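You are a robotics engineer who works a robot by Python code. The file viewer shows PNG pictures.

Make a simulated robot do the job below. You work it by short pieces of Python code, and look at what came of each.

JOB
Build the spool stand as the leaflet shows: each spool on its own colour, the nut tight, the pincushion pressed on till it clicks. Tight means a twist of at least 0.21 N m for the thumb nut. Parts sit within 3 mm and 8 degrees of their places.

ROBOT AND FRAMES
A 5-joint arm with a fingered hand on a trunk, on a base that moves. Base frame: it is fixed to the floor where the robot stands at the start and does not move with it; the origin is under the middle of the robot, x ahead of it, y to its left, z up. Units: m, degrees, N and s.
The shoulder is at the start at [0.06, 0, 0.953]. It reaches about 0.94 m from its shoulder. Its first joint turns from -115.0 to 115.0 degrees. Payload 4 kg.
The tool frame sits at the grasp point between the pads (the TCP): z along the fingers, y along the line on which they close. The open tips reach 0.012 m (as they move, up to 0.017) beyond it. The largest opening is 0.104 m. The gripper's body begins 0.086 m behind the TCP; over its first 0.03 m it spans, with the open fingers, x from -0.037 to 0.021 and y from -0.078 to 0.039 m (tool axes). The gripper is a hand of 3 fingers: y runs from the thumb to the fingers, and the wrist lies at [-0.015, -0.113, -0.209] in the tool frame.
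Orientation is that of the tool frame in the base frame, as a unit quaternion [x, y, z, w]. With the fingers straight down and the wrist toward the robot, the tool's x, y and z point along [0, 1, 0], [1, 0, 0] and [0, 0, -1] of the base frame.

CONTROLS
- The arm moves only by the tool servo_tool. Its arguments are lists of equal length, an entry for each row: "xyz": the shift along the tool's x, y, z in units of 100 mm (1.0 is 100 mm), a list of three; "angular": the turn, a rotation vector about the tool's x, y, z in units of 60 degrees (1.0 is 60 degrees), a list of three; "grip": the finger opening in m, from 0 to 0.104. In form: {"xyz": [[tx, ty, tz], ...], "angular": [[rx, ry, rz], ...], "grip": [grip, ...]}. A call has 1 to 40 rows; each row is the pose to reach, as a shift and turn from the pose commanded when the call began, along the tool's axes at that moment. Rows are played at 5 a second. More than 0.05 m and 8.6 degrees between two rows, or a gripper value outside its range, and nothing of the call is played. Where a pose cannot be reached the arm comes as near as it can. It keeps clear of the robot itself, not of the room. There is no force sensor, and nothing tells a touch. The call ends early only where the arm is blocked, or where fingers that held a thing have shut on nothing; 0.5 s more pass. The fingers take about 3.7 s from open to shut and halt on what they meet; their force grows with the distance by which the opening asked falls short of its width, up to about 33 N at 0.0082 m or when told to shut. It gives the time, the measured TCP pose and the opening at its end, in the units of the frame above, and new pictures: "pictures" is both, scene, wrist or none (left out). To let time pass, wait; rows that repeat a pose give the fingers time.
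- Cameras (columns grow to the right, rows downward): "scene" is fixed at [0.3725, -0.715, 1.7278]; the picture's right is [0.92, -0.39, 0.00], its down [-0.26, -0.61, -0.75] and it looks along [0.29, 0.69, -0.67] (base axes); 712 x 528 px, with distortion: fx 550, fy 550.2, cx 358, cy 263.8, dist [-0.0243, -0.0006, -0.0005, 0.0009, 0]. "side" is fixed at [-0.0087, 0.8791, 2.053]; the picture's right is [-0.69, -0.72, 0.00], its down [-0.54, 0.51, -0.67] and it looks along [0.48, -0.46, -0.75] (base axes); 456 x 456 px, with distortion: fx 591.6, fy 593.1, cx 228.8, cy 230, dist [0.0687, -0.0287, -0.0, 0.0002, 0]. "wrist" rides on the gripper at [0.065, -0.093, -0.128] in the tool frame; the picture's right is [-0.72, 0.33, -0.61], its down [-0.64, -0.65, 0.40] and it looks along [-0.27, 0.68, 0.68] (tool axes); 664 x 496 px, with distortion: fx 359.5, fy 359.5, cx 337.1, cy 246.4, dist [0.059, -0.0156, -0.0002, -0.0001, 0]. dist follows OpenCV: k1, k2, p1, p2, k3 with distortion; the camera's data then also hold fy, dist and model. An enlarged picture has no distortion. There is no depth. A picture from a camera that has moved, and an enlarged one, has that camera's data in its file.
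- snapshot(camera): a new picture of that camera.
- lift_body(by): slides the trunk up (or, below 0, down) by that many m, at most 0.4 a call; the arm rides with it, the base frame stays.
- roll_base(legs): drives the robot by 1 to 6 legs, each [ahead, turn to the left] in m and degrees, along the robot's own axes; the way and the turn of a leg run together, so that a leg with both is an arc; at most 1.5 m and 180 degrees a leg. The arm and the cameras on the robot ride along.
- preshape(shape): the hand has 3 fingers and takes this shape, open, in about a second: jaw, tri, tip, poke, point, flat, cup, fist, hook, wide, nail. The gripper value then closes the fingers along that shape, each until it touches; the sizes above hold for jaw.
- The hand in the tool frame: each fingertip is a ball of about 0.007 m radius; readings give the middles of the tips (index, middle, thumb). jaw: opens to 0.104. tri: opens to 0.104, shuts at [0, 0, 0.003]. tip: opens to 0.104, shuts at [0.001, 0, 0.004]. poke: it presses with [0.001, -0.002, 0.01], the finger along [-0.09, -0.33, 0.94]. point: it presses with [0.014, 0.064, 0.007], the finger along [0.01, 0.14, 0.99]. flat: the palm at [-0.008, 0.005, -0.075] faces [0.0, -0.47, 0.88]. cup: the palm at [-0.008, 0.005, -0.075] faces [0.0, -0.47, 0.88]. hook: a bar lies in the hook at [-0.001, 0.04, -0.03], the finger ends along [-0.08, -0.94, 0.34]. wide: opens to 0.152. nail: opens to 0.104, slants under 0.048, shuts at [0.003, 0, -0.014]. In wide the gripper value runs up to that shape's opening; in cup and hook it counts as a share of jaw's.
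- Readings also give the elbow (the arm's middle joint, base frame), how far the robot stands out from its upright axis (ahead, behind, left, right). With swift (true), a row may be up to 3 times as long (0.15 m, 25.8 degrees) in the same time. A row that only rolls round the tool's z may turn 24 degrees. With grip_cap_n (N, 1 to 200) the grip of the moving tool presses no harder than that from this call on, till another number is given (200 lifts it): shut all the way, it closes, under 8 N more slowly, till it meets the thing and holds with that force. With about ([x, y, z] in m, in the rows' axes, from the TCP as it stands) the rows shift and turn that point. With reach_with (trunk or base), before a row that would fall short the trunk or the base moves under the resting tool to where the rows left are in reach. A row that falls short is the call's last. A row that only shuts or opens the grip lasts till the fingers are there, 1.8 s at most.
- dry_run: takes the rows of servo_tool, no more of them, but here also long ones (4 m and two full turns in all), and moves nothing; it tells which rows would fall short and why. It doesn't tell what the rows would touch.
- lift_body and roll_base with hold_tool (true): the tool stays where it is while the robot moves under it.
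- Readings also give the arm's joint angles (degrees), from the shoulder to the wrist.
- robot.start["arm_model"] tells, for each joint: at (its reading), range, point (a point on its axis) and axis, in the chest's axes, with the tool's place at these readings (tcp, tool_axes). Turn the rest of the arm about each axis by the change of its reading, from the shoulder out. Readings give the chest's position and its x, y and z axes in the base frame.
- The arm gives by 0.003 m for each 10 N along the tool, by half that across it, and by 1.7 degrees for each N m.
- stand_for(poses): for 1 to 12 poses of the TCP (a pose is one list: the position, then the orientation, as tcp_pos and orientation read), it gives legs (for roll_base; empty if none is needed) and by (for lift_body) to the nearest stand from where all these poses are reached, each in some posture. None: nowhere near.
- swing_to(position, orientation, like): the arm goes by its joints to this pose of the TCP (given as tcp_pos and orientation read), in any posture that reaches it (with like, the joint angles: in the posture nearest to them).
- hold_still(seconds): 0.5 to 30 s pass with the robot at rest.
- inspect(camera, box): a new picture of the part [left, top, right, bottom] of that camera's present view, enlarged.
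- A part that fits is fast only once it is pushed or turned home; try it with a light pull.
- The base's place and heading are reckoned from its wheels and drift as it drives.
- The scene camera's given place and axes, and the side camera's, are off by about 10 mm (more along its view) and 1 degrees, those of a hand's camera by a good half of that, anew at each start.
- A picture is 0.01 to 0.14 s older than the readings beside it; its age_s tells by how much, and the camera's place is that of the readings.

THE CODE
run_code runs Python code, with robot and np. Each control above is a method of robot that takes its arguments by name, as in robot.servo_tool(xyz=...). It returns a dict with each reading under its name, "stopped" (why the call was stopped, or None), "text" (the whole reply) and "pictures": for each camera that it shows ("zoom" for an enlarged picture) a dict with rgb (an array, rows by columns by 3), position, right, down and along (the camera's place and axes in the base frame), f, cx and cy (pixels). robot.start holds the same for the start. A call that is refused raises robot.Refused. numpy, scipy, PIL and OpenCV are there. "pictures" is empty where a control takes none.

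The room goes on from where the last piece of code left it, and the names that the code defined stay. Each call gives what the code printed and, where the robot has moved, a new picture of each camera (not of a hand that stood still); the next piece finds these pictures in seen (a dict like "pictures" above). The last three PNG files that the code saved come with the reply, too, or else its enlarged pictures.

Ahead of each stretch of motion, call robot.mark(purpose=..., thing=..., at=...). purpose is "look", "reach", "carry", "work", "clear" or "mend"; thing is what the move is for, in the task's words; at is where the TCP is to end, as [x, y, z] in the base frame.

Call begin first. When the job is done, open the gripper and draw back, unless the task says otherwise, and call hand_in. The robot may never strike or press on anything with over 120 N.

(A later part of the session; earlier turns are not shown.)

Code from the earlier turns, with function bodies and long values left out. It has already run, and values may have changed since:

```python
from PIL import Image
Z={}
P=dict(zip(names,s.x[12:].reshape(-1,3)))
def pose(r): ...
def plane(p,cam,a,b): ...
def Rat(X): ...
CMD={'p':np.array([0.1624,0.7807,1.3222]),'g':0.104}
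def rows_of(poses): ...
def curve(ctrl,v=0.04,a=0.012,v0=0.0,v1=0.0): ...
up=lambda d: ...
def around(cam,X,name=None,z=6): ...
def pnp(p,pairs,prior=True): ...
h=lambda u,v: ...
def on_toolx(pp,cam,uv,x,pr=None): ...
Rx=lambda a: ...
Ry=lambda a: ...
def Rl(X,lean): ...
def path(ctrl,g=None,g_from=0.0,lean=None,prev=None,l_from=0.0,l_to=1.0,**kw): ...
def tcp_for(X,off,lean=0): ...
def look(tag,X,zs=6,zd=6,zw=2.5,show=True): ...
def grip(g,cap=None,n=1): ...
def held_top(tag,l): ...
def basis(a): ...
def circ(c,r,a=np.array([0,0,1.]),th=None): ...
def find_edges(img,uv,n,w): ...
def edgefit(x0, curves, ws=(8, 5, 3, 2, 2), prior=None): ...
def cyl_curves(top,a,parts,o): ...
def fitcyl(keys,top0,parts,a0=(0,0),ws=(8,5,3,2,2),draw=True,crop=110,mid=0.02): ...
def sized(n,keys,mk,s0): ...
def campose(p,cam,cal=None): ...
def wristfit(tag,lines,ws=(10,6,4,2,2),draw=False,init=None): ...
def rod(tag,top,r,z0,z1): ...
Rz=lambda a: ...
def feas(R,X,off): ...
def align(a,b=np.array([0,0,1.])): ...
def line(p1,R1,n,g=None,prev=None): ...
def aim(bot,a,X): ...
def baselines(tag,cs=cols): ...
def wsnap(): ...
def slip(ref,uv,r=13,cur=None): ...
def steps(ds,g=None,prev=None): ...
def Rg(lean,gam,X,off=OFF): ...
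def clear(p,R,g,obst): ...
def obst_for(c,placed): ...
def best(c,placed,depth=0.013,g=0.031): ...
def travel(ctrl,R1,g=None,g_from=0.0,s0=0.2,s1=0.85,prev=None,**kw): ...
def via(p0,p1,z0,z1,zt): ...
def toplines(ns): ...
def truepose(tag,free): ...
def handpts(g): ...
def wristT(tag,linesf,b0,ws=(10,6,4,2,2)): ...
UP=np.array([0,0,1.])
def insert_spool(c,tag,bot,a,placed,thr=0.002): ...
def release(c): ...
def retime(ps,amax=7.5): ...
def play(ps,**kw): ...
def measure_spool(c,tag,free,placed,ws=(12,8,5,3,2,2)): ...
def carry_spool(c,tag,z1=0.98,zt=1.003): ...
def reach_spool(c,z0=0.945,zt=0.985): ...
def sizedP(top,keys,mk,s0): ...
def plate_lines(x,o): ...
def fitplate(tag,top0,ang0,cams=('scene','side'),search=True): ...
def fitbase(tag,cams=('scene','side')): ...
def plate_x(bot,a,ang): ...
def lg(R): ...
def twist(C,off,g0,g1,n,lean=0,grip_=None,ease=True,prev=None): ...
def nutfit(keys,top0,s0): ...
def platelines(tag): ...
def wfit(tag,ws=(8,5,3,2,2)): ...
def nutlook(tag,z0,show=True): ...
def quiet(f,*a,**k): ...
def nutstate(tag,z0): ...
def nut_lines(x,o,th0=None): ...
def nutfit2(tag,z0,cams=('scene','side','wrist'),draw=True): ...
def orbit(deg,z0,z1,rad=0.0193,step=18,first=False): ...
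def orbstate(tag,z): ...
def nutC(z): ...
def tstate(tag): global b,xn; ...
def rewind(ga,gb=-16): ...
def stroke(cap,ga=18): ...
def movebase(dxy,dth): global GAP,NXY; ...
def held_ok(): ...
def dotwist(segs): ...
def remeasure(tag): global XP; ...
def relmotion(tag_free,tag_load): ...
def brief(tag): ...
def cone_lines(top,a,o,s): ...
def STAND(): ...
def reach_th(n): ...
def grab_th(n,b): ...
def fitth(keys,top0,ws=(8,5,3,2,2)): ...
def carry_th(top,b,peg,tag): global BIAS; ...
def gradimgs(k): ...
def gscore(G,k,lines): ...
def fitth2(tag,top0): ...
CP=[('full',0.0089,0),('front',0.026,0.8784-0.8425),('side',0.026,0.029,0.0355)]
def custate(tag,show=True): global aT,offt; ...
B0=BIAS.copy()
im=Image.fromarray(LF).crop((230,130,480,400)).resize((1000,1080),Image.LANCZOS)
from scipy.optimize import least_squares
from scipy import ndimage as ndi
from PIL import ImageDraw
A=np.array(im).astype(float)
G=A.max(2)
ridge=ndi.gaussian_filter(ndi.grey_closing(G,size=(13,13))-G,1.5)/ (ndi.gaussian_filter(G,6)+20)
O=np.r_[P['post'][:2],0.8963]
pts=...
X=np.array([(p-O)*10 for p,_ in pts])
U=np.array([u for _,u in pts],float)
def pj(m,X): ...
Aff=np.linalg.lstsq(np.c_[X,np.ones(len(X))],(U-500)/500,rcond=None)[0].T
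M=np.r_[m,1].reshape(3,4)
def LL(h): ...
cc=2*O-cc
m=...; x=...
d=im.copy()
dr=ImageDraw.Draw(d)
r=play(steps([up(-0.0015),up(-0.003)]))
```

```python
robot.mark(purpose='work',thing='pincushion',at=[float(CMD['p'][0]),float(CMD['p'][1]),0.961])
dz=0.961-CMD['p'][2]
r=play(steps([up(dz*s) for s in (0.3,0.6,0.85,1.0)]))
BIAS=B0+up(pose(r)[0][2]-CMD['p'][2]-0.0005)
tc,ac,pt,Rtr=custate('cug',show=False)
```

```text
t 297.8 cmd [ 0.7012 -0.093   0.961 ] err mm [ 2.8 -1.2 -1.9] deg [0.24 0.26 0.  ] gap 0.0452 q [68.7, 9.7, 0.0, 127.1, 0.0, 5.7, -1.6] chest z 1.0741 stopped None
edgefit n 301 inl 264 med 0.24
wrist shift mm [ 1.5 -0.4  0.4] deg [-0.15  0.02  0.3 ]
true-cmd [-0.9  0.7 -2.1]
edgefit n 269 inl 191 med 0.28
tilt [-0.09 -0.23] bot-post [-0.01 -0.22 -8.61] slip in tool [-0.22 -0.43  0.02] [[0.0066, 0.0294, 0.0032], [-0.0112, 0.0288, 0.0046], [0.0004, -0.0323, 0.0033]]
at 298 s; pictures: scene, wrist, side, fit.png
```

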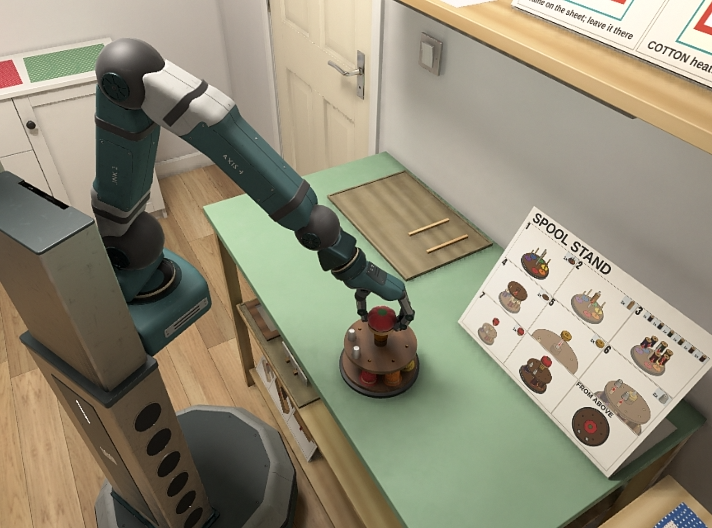

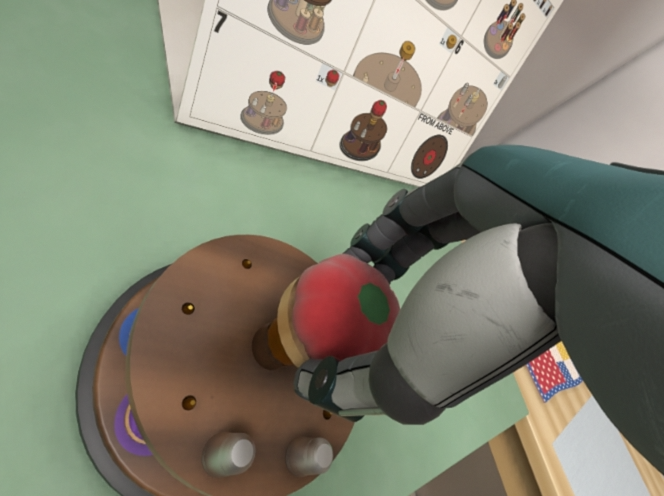

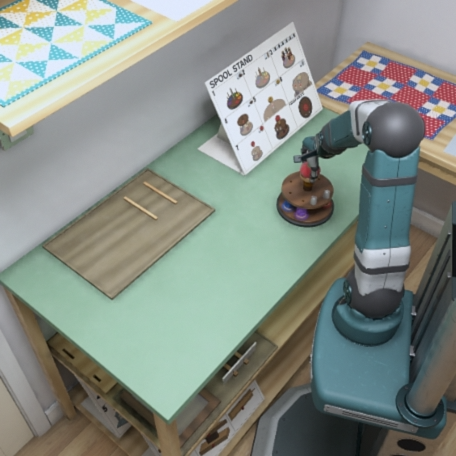

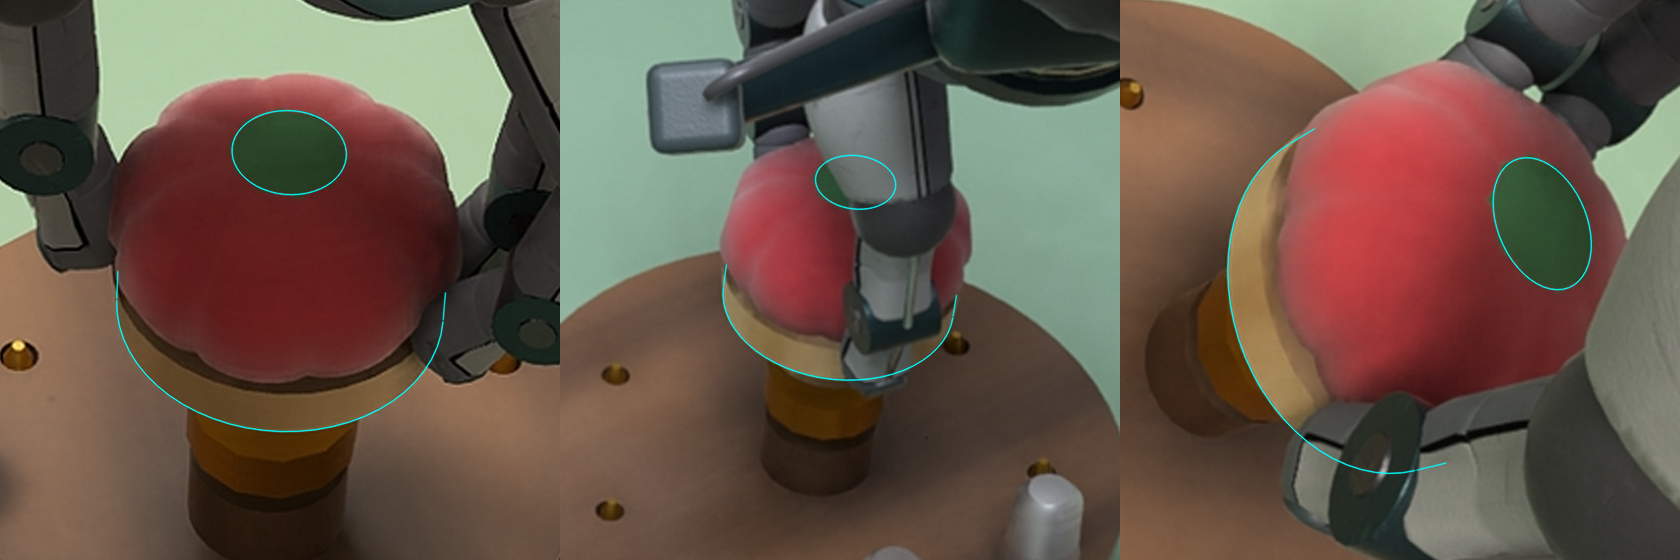

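```python
r=play(steps([up(0.0015)]))
BIAS=B0+up(pose(r)[0][2]-CMD['p'][2]-0.0005)
tc,ac,pt,Rtr=custate('cuh',show=False)
```

```text
t 298.6 cmd [ 0.7012 -0.093   0.9625] err mm [2.8 0.6 1.6] deg [0.04 0.16 0.01] gap 0.0451 q [68.7, 9.1, 0.0, 127.0, 0.0, 6.3, -1.7] chest z 1.0745 stopped None
edgefit n 295 inl 260 med 0.24
wrist shift mm [1.1 0.7 0.2] deg [-0.03  0.08  0.26]
true-cmd [-1.   1.7  1.4]
edgefit n 268 inl 200 med 0.3
tilt [0.34 0.2 ] bot-post [-0.34  0.4  -3.4 ] slip in tool [-0.16 -0.28 -0.17] [[0.0066, 0.0294, 0.0032], [-0.0112, 0.0288, 0.0046], [-0.0006, -0.032, 0.0028]]
at 299 s; pictures: scene, wrist, side, fit.png
```

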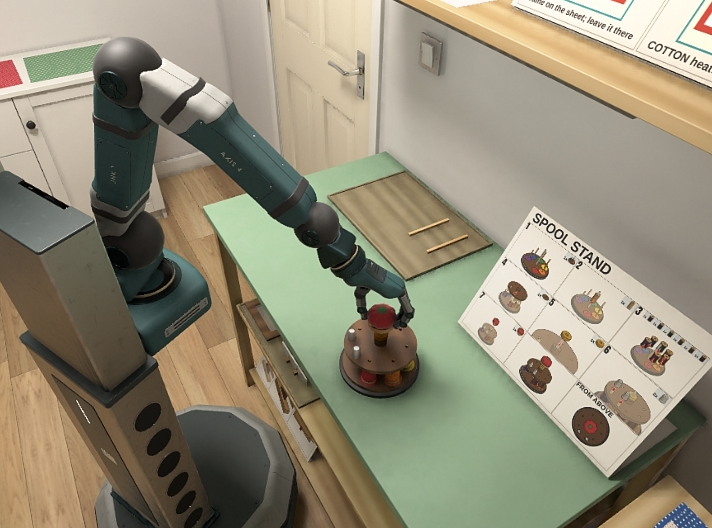

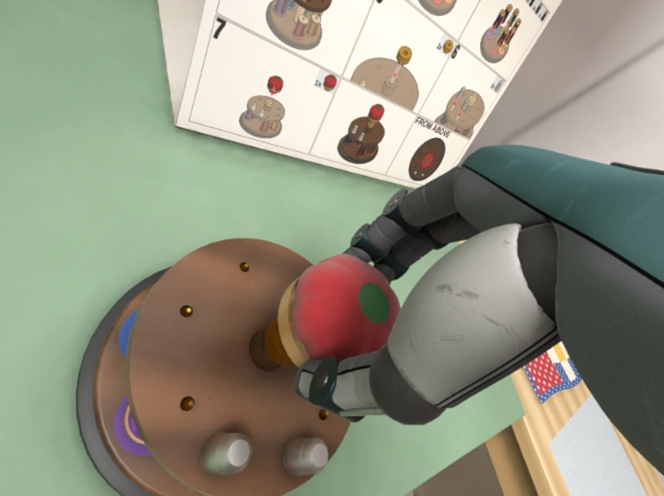

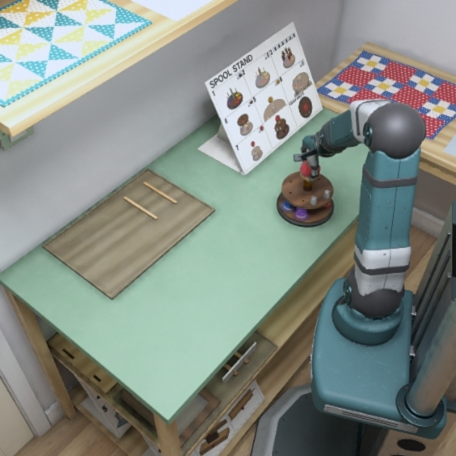

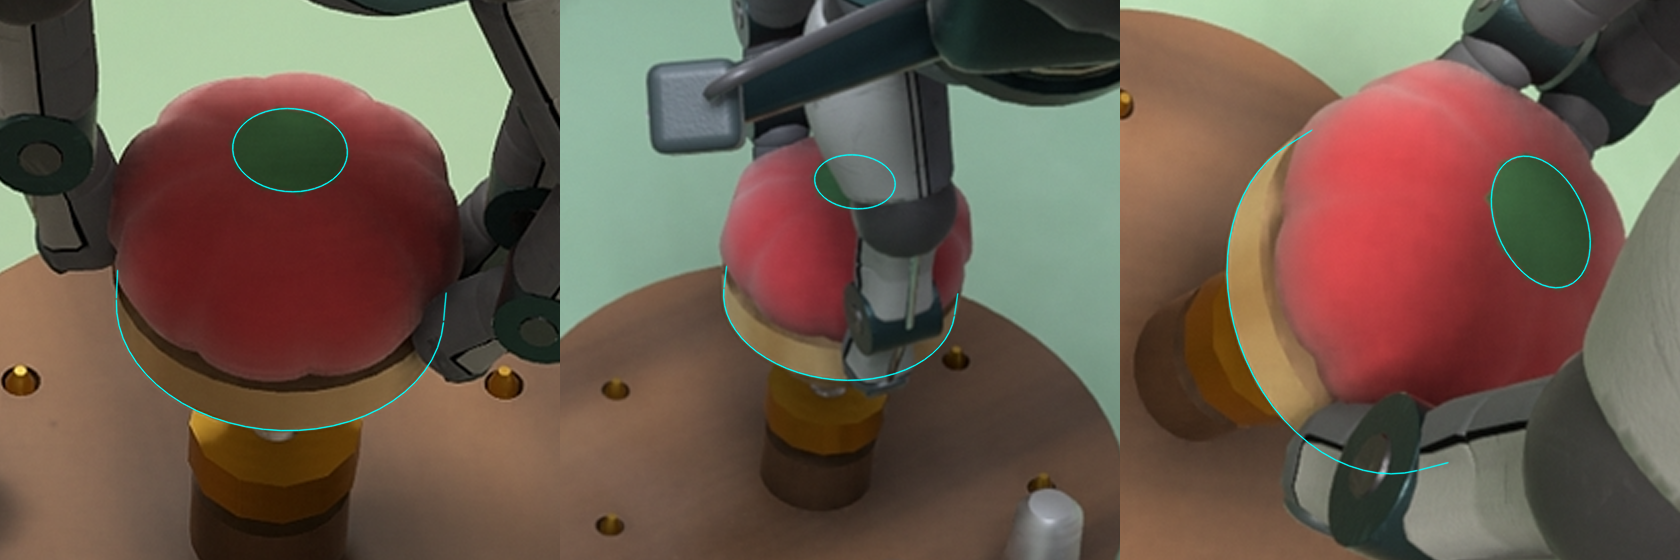

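```python
offt=Rtr.T@(tc-pt); aT=Rtr.T@ac
robot.mark(purpose='mend',thing='pincushion',at=(CMD['p']+up(0.014)).tolist())
r=play(steps([up(0.004),up(0.010),up(0.014)]))
BIAS=B0+up(pose(r)[0][2]-CMD['p'][2]-0.0005)
tc,ac,pt,Rtr=custate('cui',show=False)
```

```text
t 299.6 cmd [ 0.7012 -0.093   0.9765] err mm [ 2.8 -0.   1.4] deg [0.04 0.16 0.11] gap 0.0446 q [68.8, 7.5, 0.0, 126.2, 0.0, 8.8, -1.7] chest z 1.0744 stopped None
edgefit n 327 inl 278 med 0.24
wrist shift mm [1.1 0.1 0.5] deg [-0.15  0.01  0.27]
true-cmd [-1.4  1.2  1.3]
edgefit n 267 inl 159 med 0.5
tilt [-0.03 -0.62] bot-post [-0.33  0.68 10.52] slip in tool [ 0.09 -0.05 -0.01] [[0.0056, 0.0298, 0.0029], [-0.0112, 0.0288, 0.0046], [-0.0002, -0.0322, 0.0035]]
at 300 s; pictures: scene, wrist, side, fit.png
```

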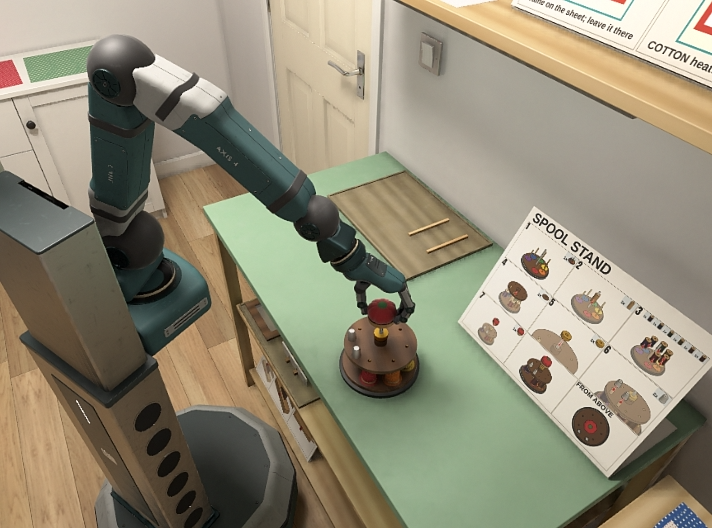

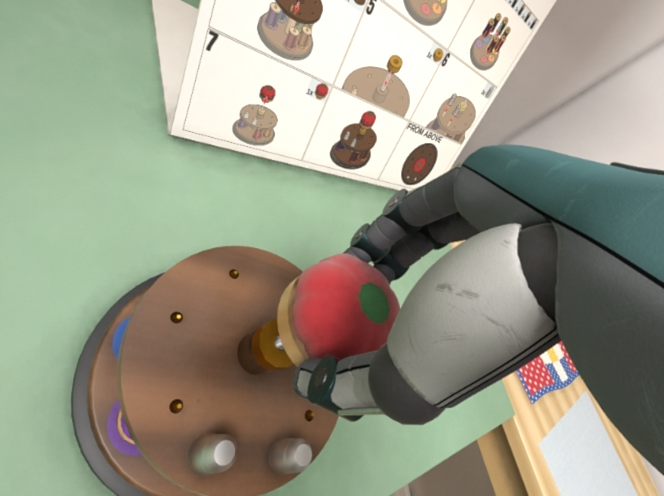

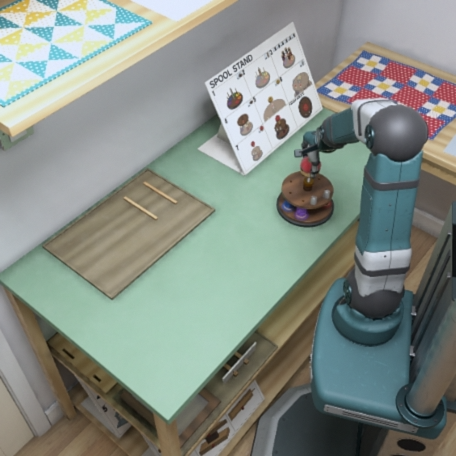

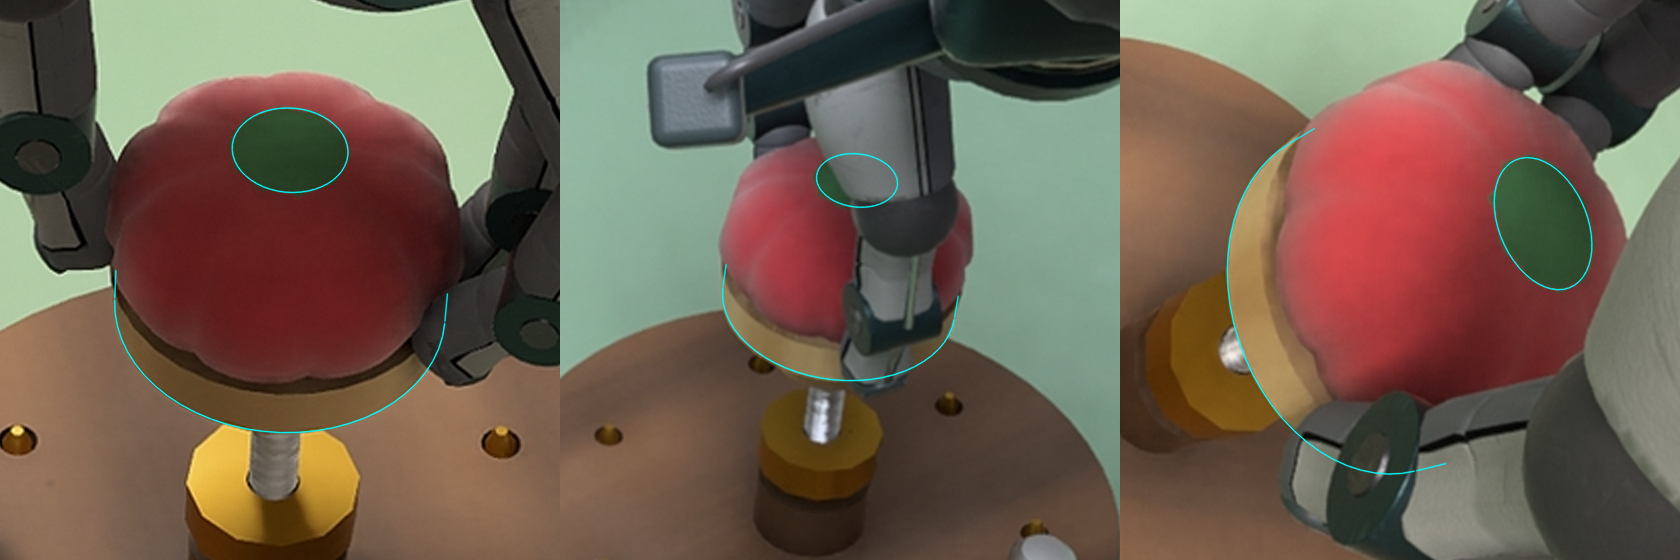

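```python
robot.mark(purpose='work',thing='pincushion',at=[0.7017,-0.0936,0.9585])
z0=CMD['p'][2]
r=play(steps([[0.0005,-0.0006,z-z0] for z in (0.972,0.968,0.965,0.962,0.9595,0.9578)]))
BIAS=B0+up(pose(r)[0][2]-CMD['p'][2]-0.0005)
tc,ac,pt,Rtr=custate('cuj',show=False)
```

```text
t 300.9 cmd [ 0.7017 -0.0936  0.9578] err mm [ 0.9 -0.9  0.5] deg [0.14 0.21 0.01] gap 0.0446 q [68.9, 9.7, 0.0, 127.1, 0.0, 5.6, -1.8] chest z 1.073 stopped None
edgefit n 295 inl 261 med 0.24
wrist shift mm [0.5 0.1 1.3] deg [-0.14  0.17  0.26]
true-cmd [-2.1  0.8  1.5]
edgefit n 263 inl 197 med 0.28
tilt [-0.09 -0.54] bot-post [-0.42 -0.19 -7.71] slip in tool [ 0.22 -0.09 -0.29] [[0.0056, 0.0298, 0.0029], [-0.0112, 0.0288, 0.0046], [-0.0002, -0.0322, 0.0035]]
at 301 s; pictures: scene, wrist, side, fit.png
```

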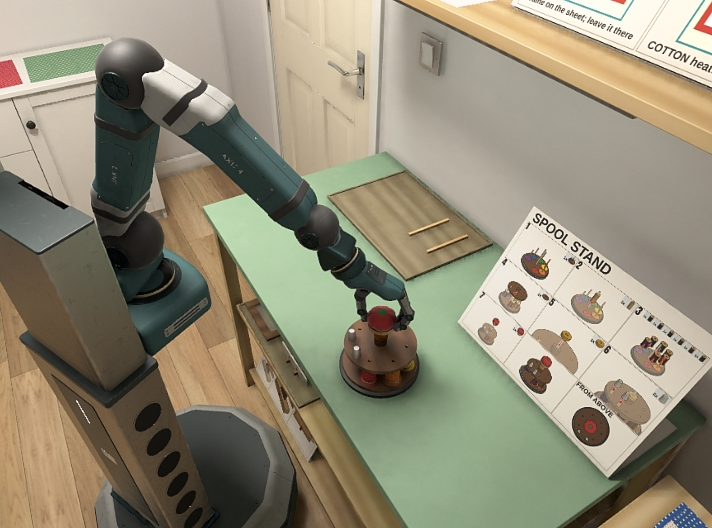

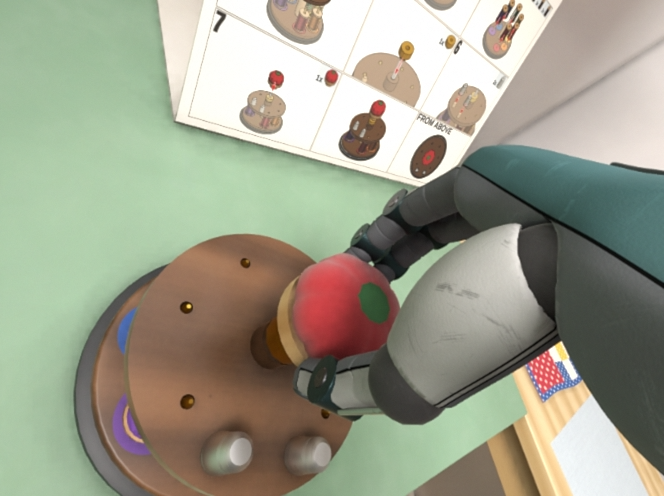

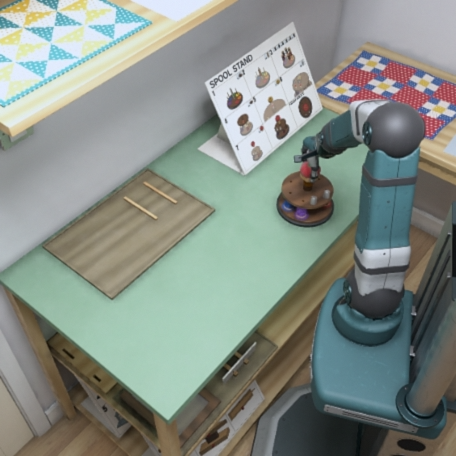

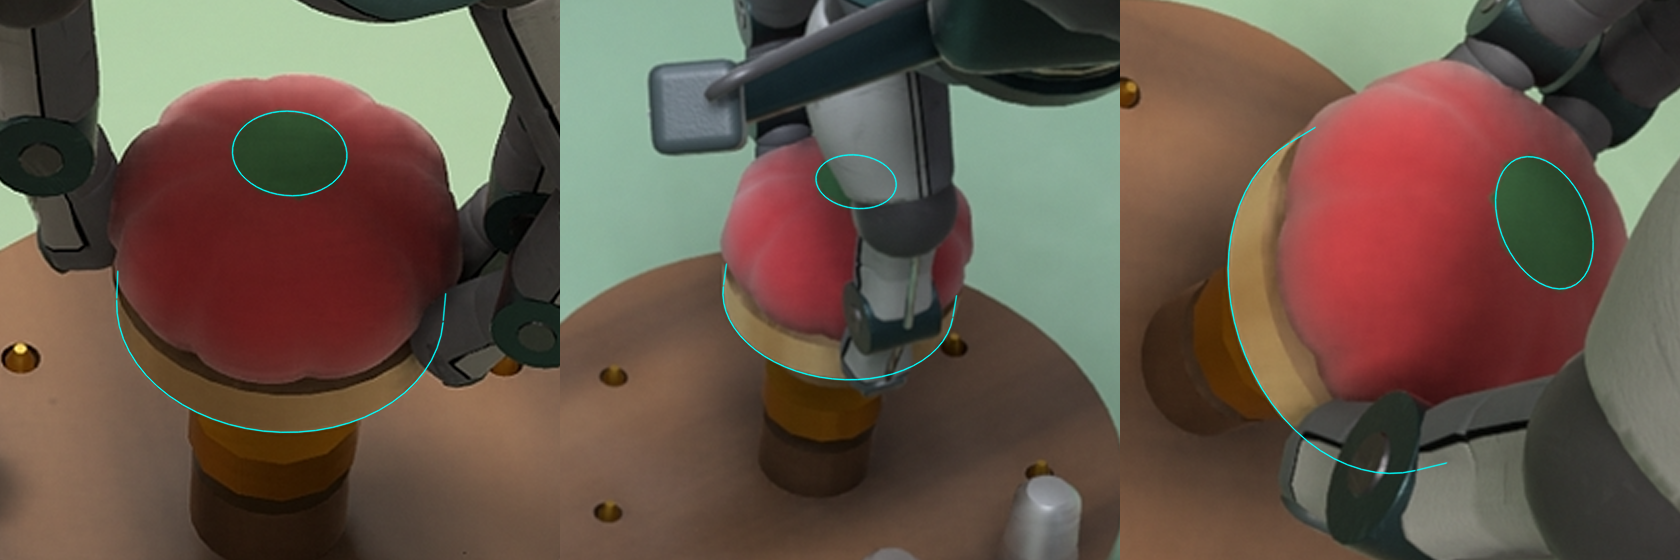

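```python
z0=CMD['p'][2]
r=play(steps([[0,0,z-z0] for z in (0.9555,0.953,0.9505,0.9485)]))
BIAS=B0+up(pose(r)[0][2]-CMD['p'][2]-0.0005)
tc,ac,pt,Rtr=custate('cuk',show=False)
```

```text
t 301.9 cmd [ 0.7017 -0.0936  0.9485] err mm [ 3.2 -1.1  9.2] deg [-0.17  0.05  0.11] gap 0.0445 q [68.8, 10.3, 0.0, 127.1, 0.0, 4.8, -1.7] chest z 1.0733 stopped None
edgefit n 303 inl 259 med 0.24
wrist shift mm [ 0.7  0.4 -0.3] deg [0.09 0.37 0.36]
true-cmd [-1.2  0.7  9.2]
edgefit n 258 inl 179 med 0.27
tilt [ 0.04 -0.33] bot-post [-0.12 -0.16 -8.63] slip in tool [ 0.16 -0.46 -1.03] [[0.0064, 0.0288, 0.0027], [-0.0109, 0.0282, 0.0025], [0.0, -0.0326, 0.0017]]
at 302 s; pictures: scene, wrist, side, fit.png
```

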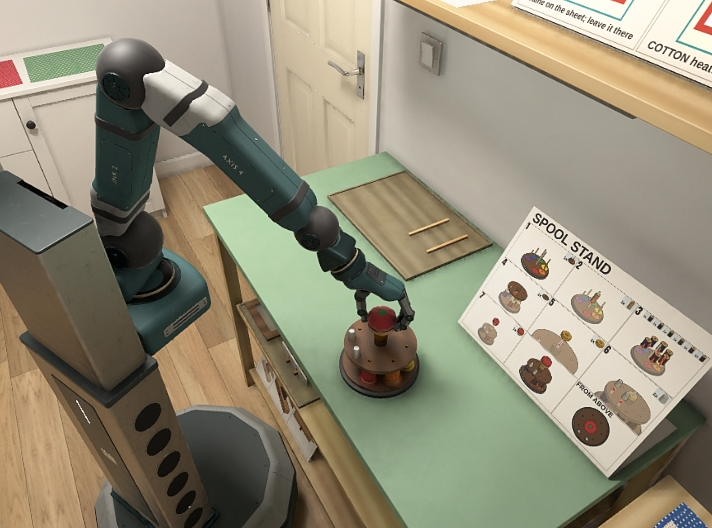

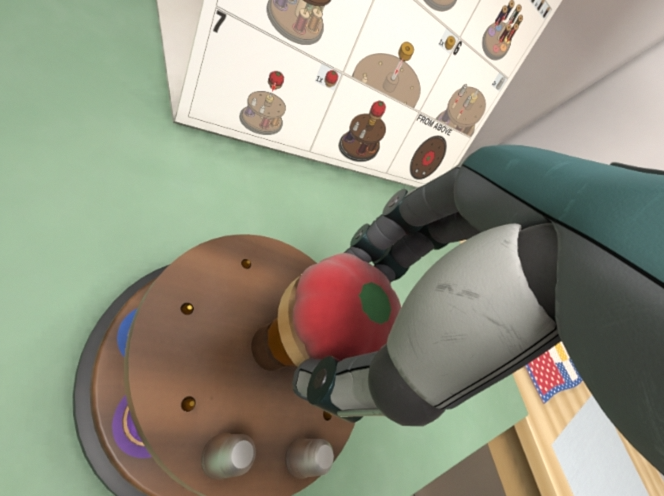

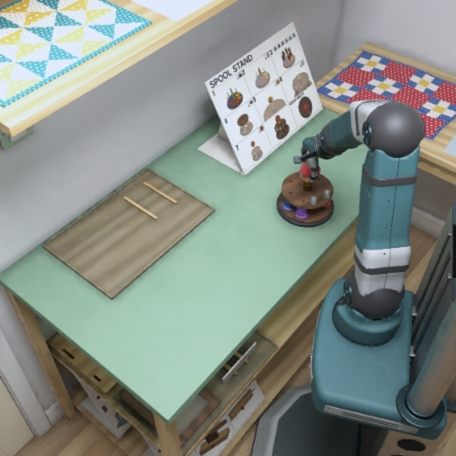

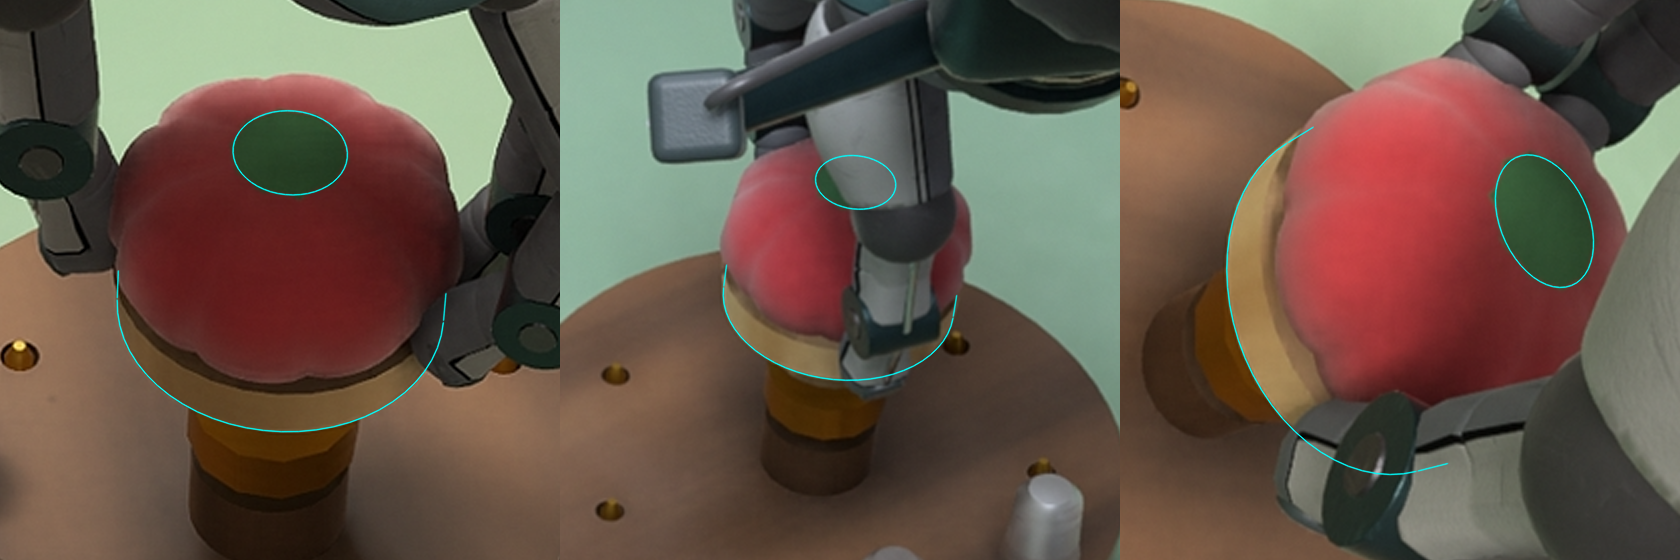

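```python
robot.mark(purpose='work',thing='pincushion',at=[0.7017,-0.0936,0.960])
dz=0.960-CMD['p'][2]
r=play(steps([up(dz*s) for s in (0.3,0.6,0.85,1.0)]))
BIAS=B0+up(pose(r)[0][2]-CMD['p'][2]-0.0005)
tc,ac,pt,Rtr=custate('cul',show=False)
```

```text
t 302.9 cmd [ 0.7017 -0.0936  0.96  ] err mm [ 3.  -0.8 -1.5] deg [0.09 0.05 0.16] gap 0.0446 q [68.8, 9.7, 0.0, 127.2, 0.0, 5.5, -1.8] chest z 1.073 stopped None
edgefit n 301 inl 262 med 0.24
wrist shift mm [0.9 0.2 0.2] deg [-0.13  0.21  0.27]
true-cmd [-1.6  0.8 -1.5]
edgefit n 264 inl 185 med 0.27
tilt [-0.04 -0.29] bot-post [-0.06 -0.19 -8.63] slip in tool [ 0.33 -0.2  -0.16] [[0.0064, 0.0288, 0.0027], [-0.0108, 0.0288, 0.0033], [0.0, -0.0326, 0.0017]]
at 303 s; pictures: scene, wrist, side, fit.png
```

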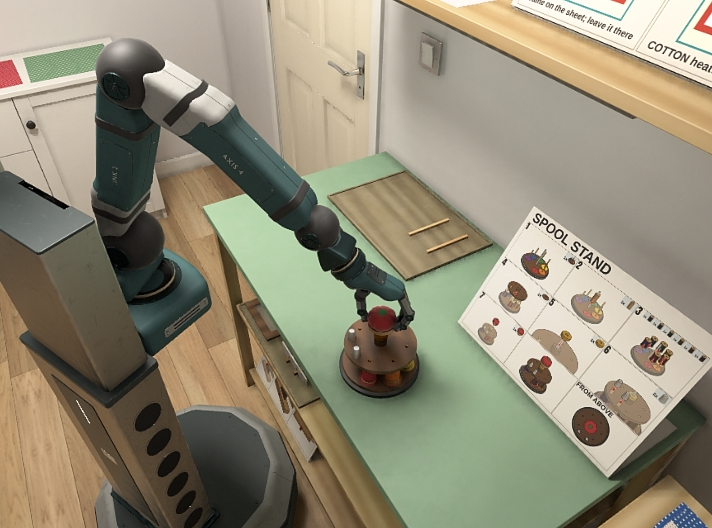

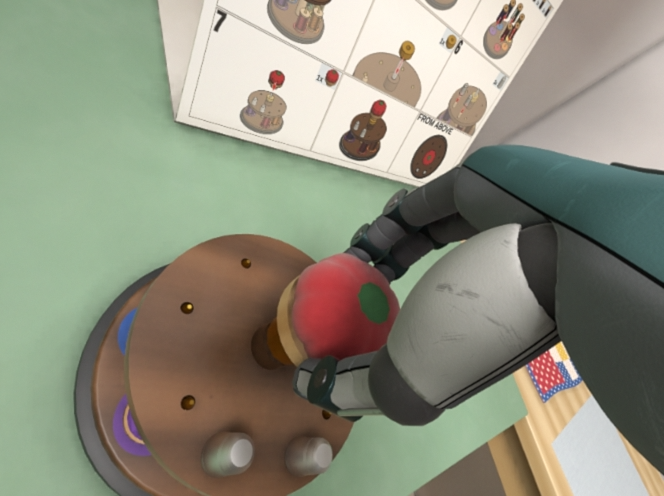

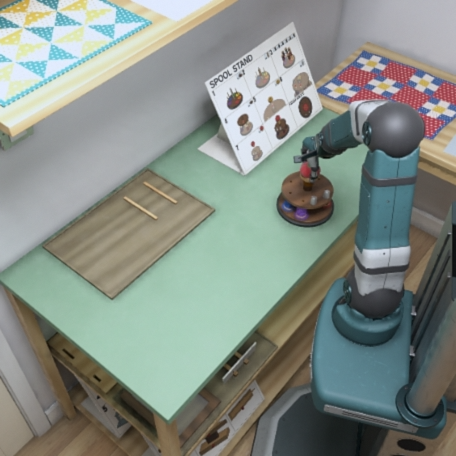

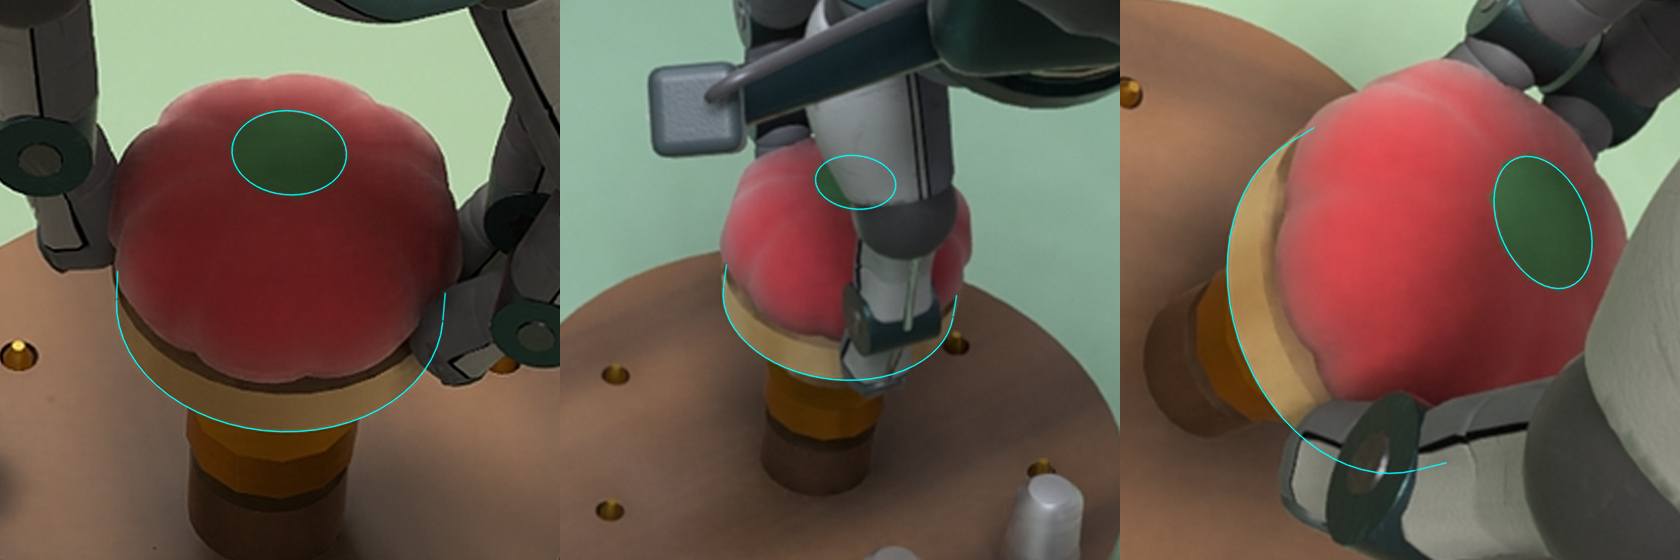

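```python
pt0=pt.copy()
robot.mark(purpose='clear',thing='pincushion',at=[0.66,0.03,1.08])
r=grip(0.074)
BIAS=B0+up(pose(r)[0][2]-CMD['p'][2]-0.0005)
tc,ac,pt,Rtr=custate('cum',show=False); print('spring-back mm',(pt-pt0)*1000)
```

```text
t 304.3 cmd [ 0.7017 -0.0936  0.96  ] err mm [ 1.9 -0.9  0.8] deg [0.19 0.11 0.16] gap 0.0724 q [68.9, 9.6, 0.0, 127.1, 0.0, 5.8, -1.8] chest z 1.0732 stopped None
[[0.0055, 0.0439, 0.0042], [-0.0106, 0.0444, 0.0043], [-0.0003, -0.0456, 0.0032]]
edgefit n 278 inl 243 med 0.23
wrist shift mm [ 0.6  0.7 -0.1] deg [-0.27  0.22  0.1 ]
true-cmd [-2.3  1.2  0.4]
edgefit n 301 inl 195 med 0.48
tilt [ 0.14 -0.22] bot-post [-0.11 -0.19 -8.71] slip in tool [0.51 0.58 1.83] [[0.0055, 0.0439, 0.0042], [-0.0106, 0.0444, 0.0043], [-0.0003, -0.0456, 0.0032]]
spring-back mm [-0.7065  0.406   1.9   ]
at 304 s; pictures: scene, wrist, side, fit.png
```

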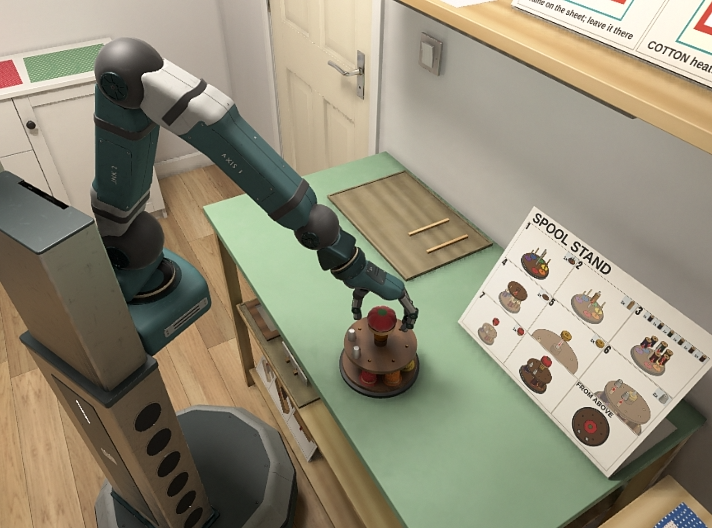

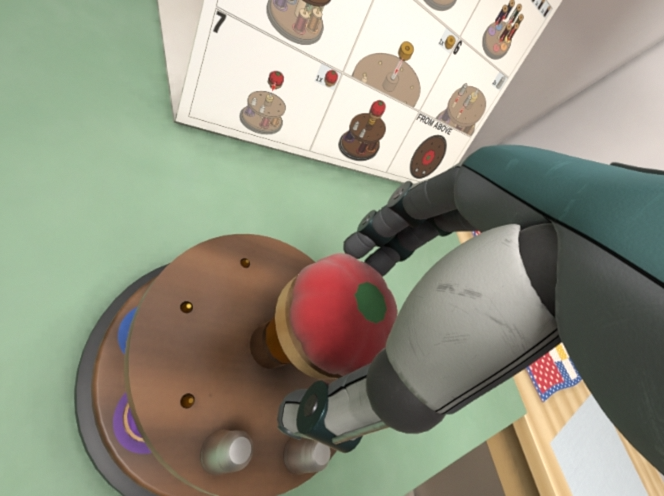

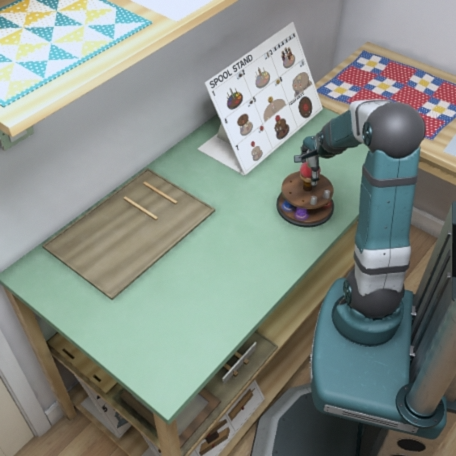

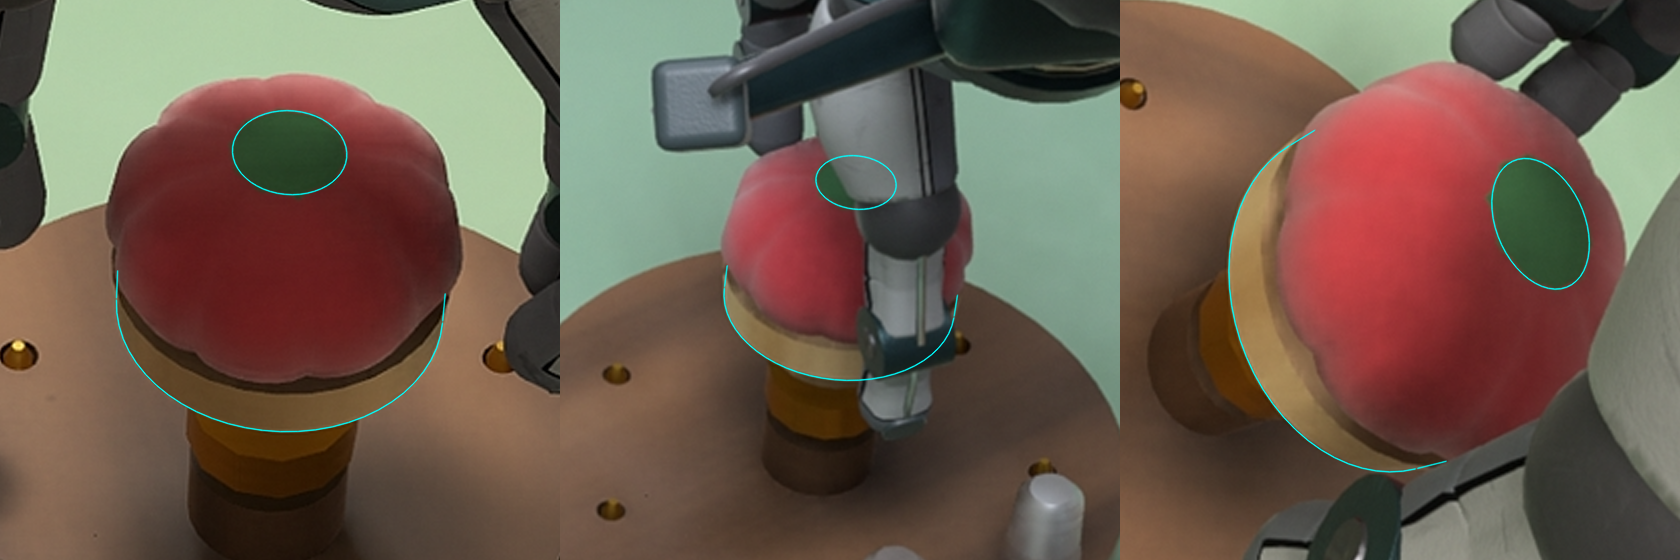

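```python
t,Rt=Rg(0,0,np.array([0.72,0.06,1.07]),np.zeros(3))
robot.mark(purpose='clear',thing='pincushion',at=t.tolist())
p0=CMD['p']
ps=travel([np.r_[p0[:2],0.99],np.r_[p0[:2],1.055],t],Rt,s0=0.4,s1=1.0,v=0.036,a=0.008)
cl=[clear(p+BIAS,R,g,[(P['post'],.028,.9815)]) for p,R,g in ps]; print(np.c_[[p for p,_,_ in ps],cl]); assert min(cl)>0.006
play(ps)
Z['scene_fin']=around('scene',P['post']-up(0.04),'a.png',z=4.5); Z['side_fin']=around('side',P['post']-up(0.04),'b.png',z=5)
Z['scene_fin2']=around('scene',P['post']-up(0.02),None,z=6); Z['side_fin2']=around('side',P['post']-up(0.02),None,z=6)
ks=['scene_fin2','side_fin2']
for k in ('pegA','pegB'):
    tt,aa=fitth(ks,P[k]+up(0.008),ws=(5,4,3,2,2)); print(k,((tt-aa*0.022-P[k]+up(0.014))*1000).round(1),np.degrees(aa[:2]).round(1))
tc,ac=fitcyl(ks,tc,CP,ws=(4,3,2,2),crop=140,mid=0.03); print(((tc-ac*0.05-P['post'])*1000).round(1),np.degrees(ac[:2]).round(1))
fitbase('fin')
```

```text
[[ 0.7017 -0.0936  0.9641  0.0097]
 [ 0.7017 -0.0936  0.976   0.0097]
 [ 0.7017 -0.0936  0.9955  0.0134]
 [ 0.7017 -0.0936  1.0228  0.0348]
 [ 0.7045 -0.0703  1.0452  0.0543]
 [ 0.7085 -0.0368  1.0556  0.067 ]
 [ 0.7125 -0.0033  1.062   0.085 ]
 [ 0.7157  0.0238  1.066   0.1046]
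 [ 0.718   0.0435  1.0683  0.1207]
 [ 0.7195  0.0555  1.0696  0.1311]
 [ 0.72    0.06    1.07    0.1351]]
t 307.0 cmd [0.72 0.06 1.07] err mm [-0.1 -0.5  0.3] deg [-0.02 -0.16 -0.06] gap 0.072 q [50.7, -8.6, 0.0, 126.7, 0.0, 25.0, -0.2] chest z 1.0732 stopped None
edgefit n 214 inl 176 med 0.27
pegA [-0.1 -0.6  0. ] [-0.1 -0.9]
edgefit n 194 inl 152 med 0.26
pegB [-0.8 -0.4 -0. ] [-0.  -0.8]
edgefit n 227 inl 166 med 0.46
[-0.4 -0.2 -8.7] [ 0.4 -0.3]
edgefit n 171 inl 150 med 0.02
base shift mm [-0.05  0.02] deg 0.01
at 307 s; pictures: scene, wrist, side, a.png, b.png, fit.png
```

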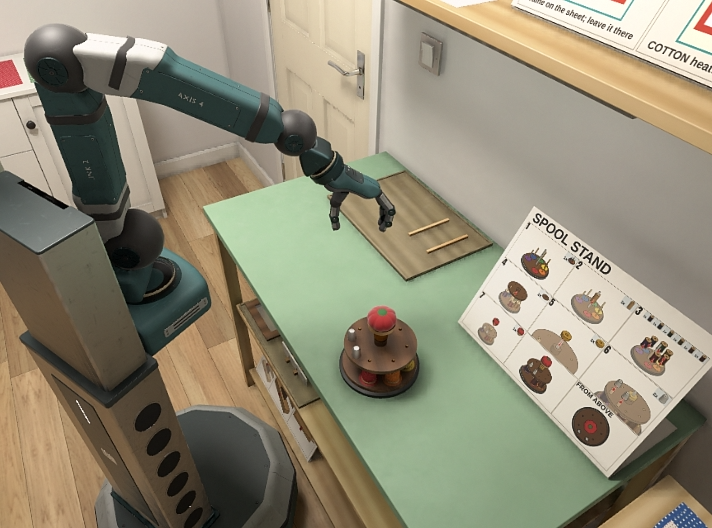

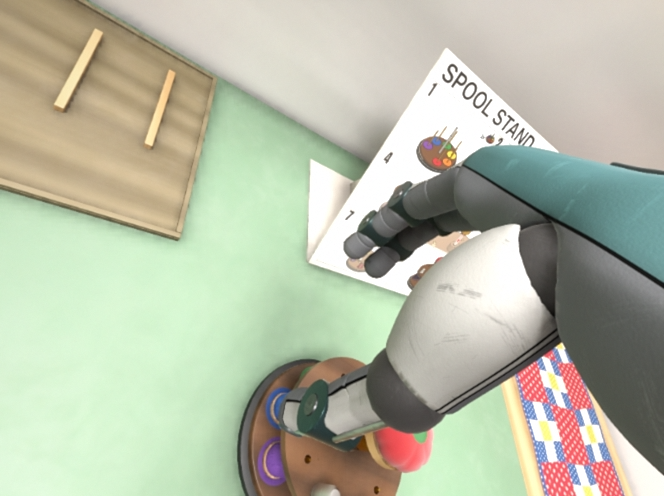

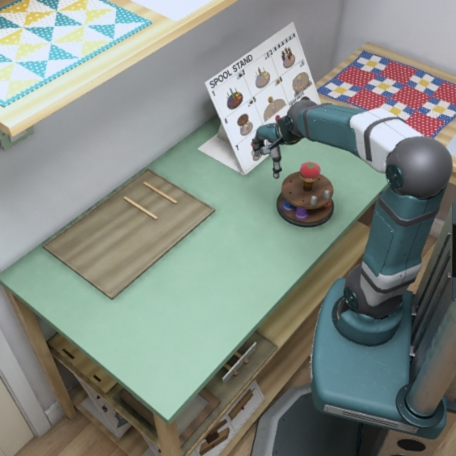

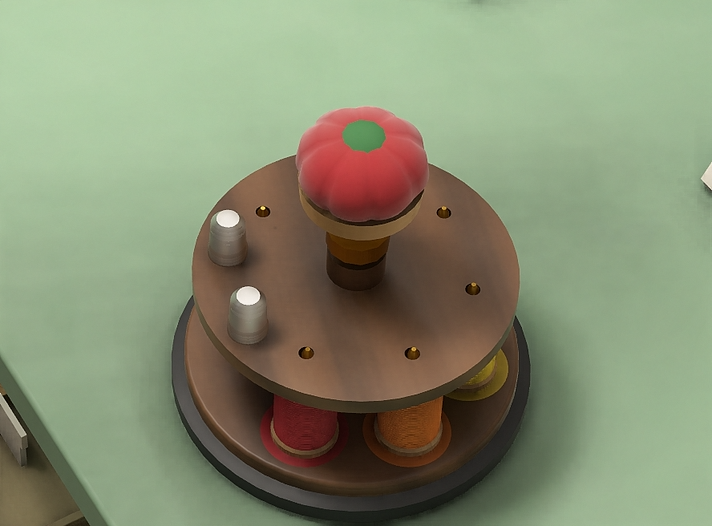

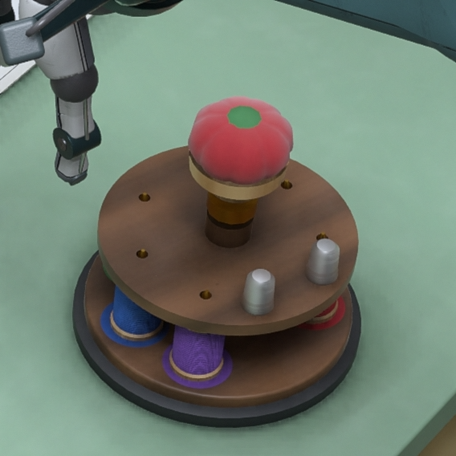

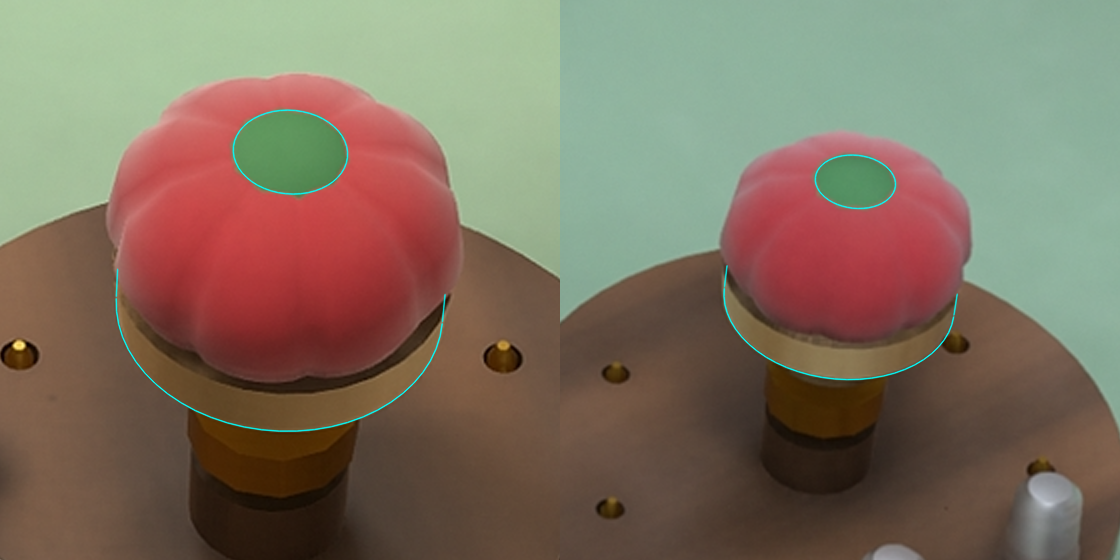

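```python
x=nutfit2('cui',0.9241); print(x)
A=Z['scene_cui']['rgb']; B=around('scene',P['post']+up(0.010),None,z=6)['rgb']
Image.fromarray(np.hstack([A[250:430,270:430],B[250:430,270:430]])).resize((1280,720),Image.LANCZOS).save('a.png')
```

```text
cui nut z 0.92415 angle 10.2 score 2427 [ 0.02 -0.11]
[0.9241 0.1785]
at 307 s; pictures: fit.png, a.png
```

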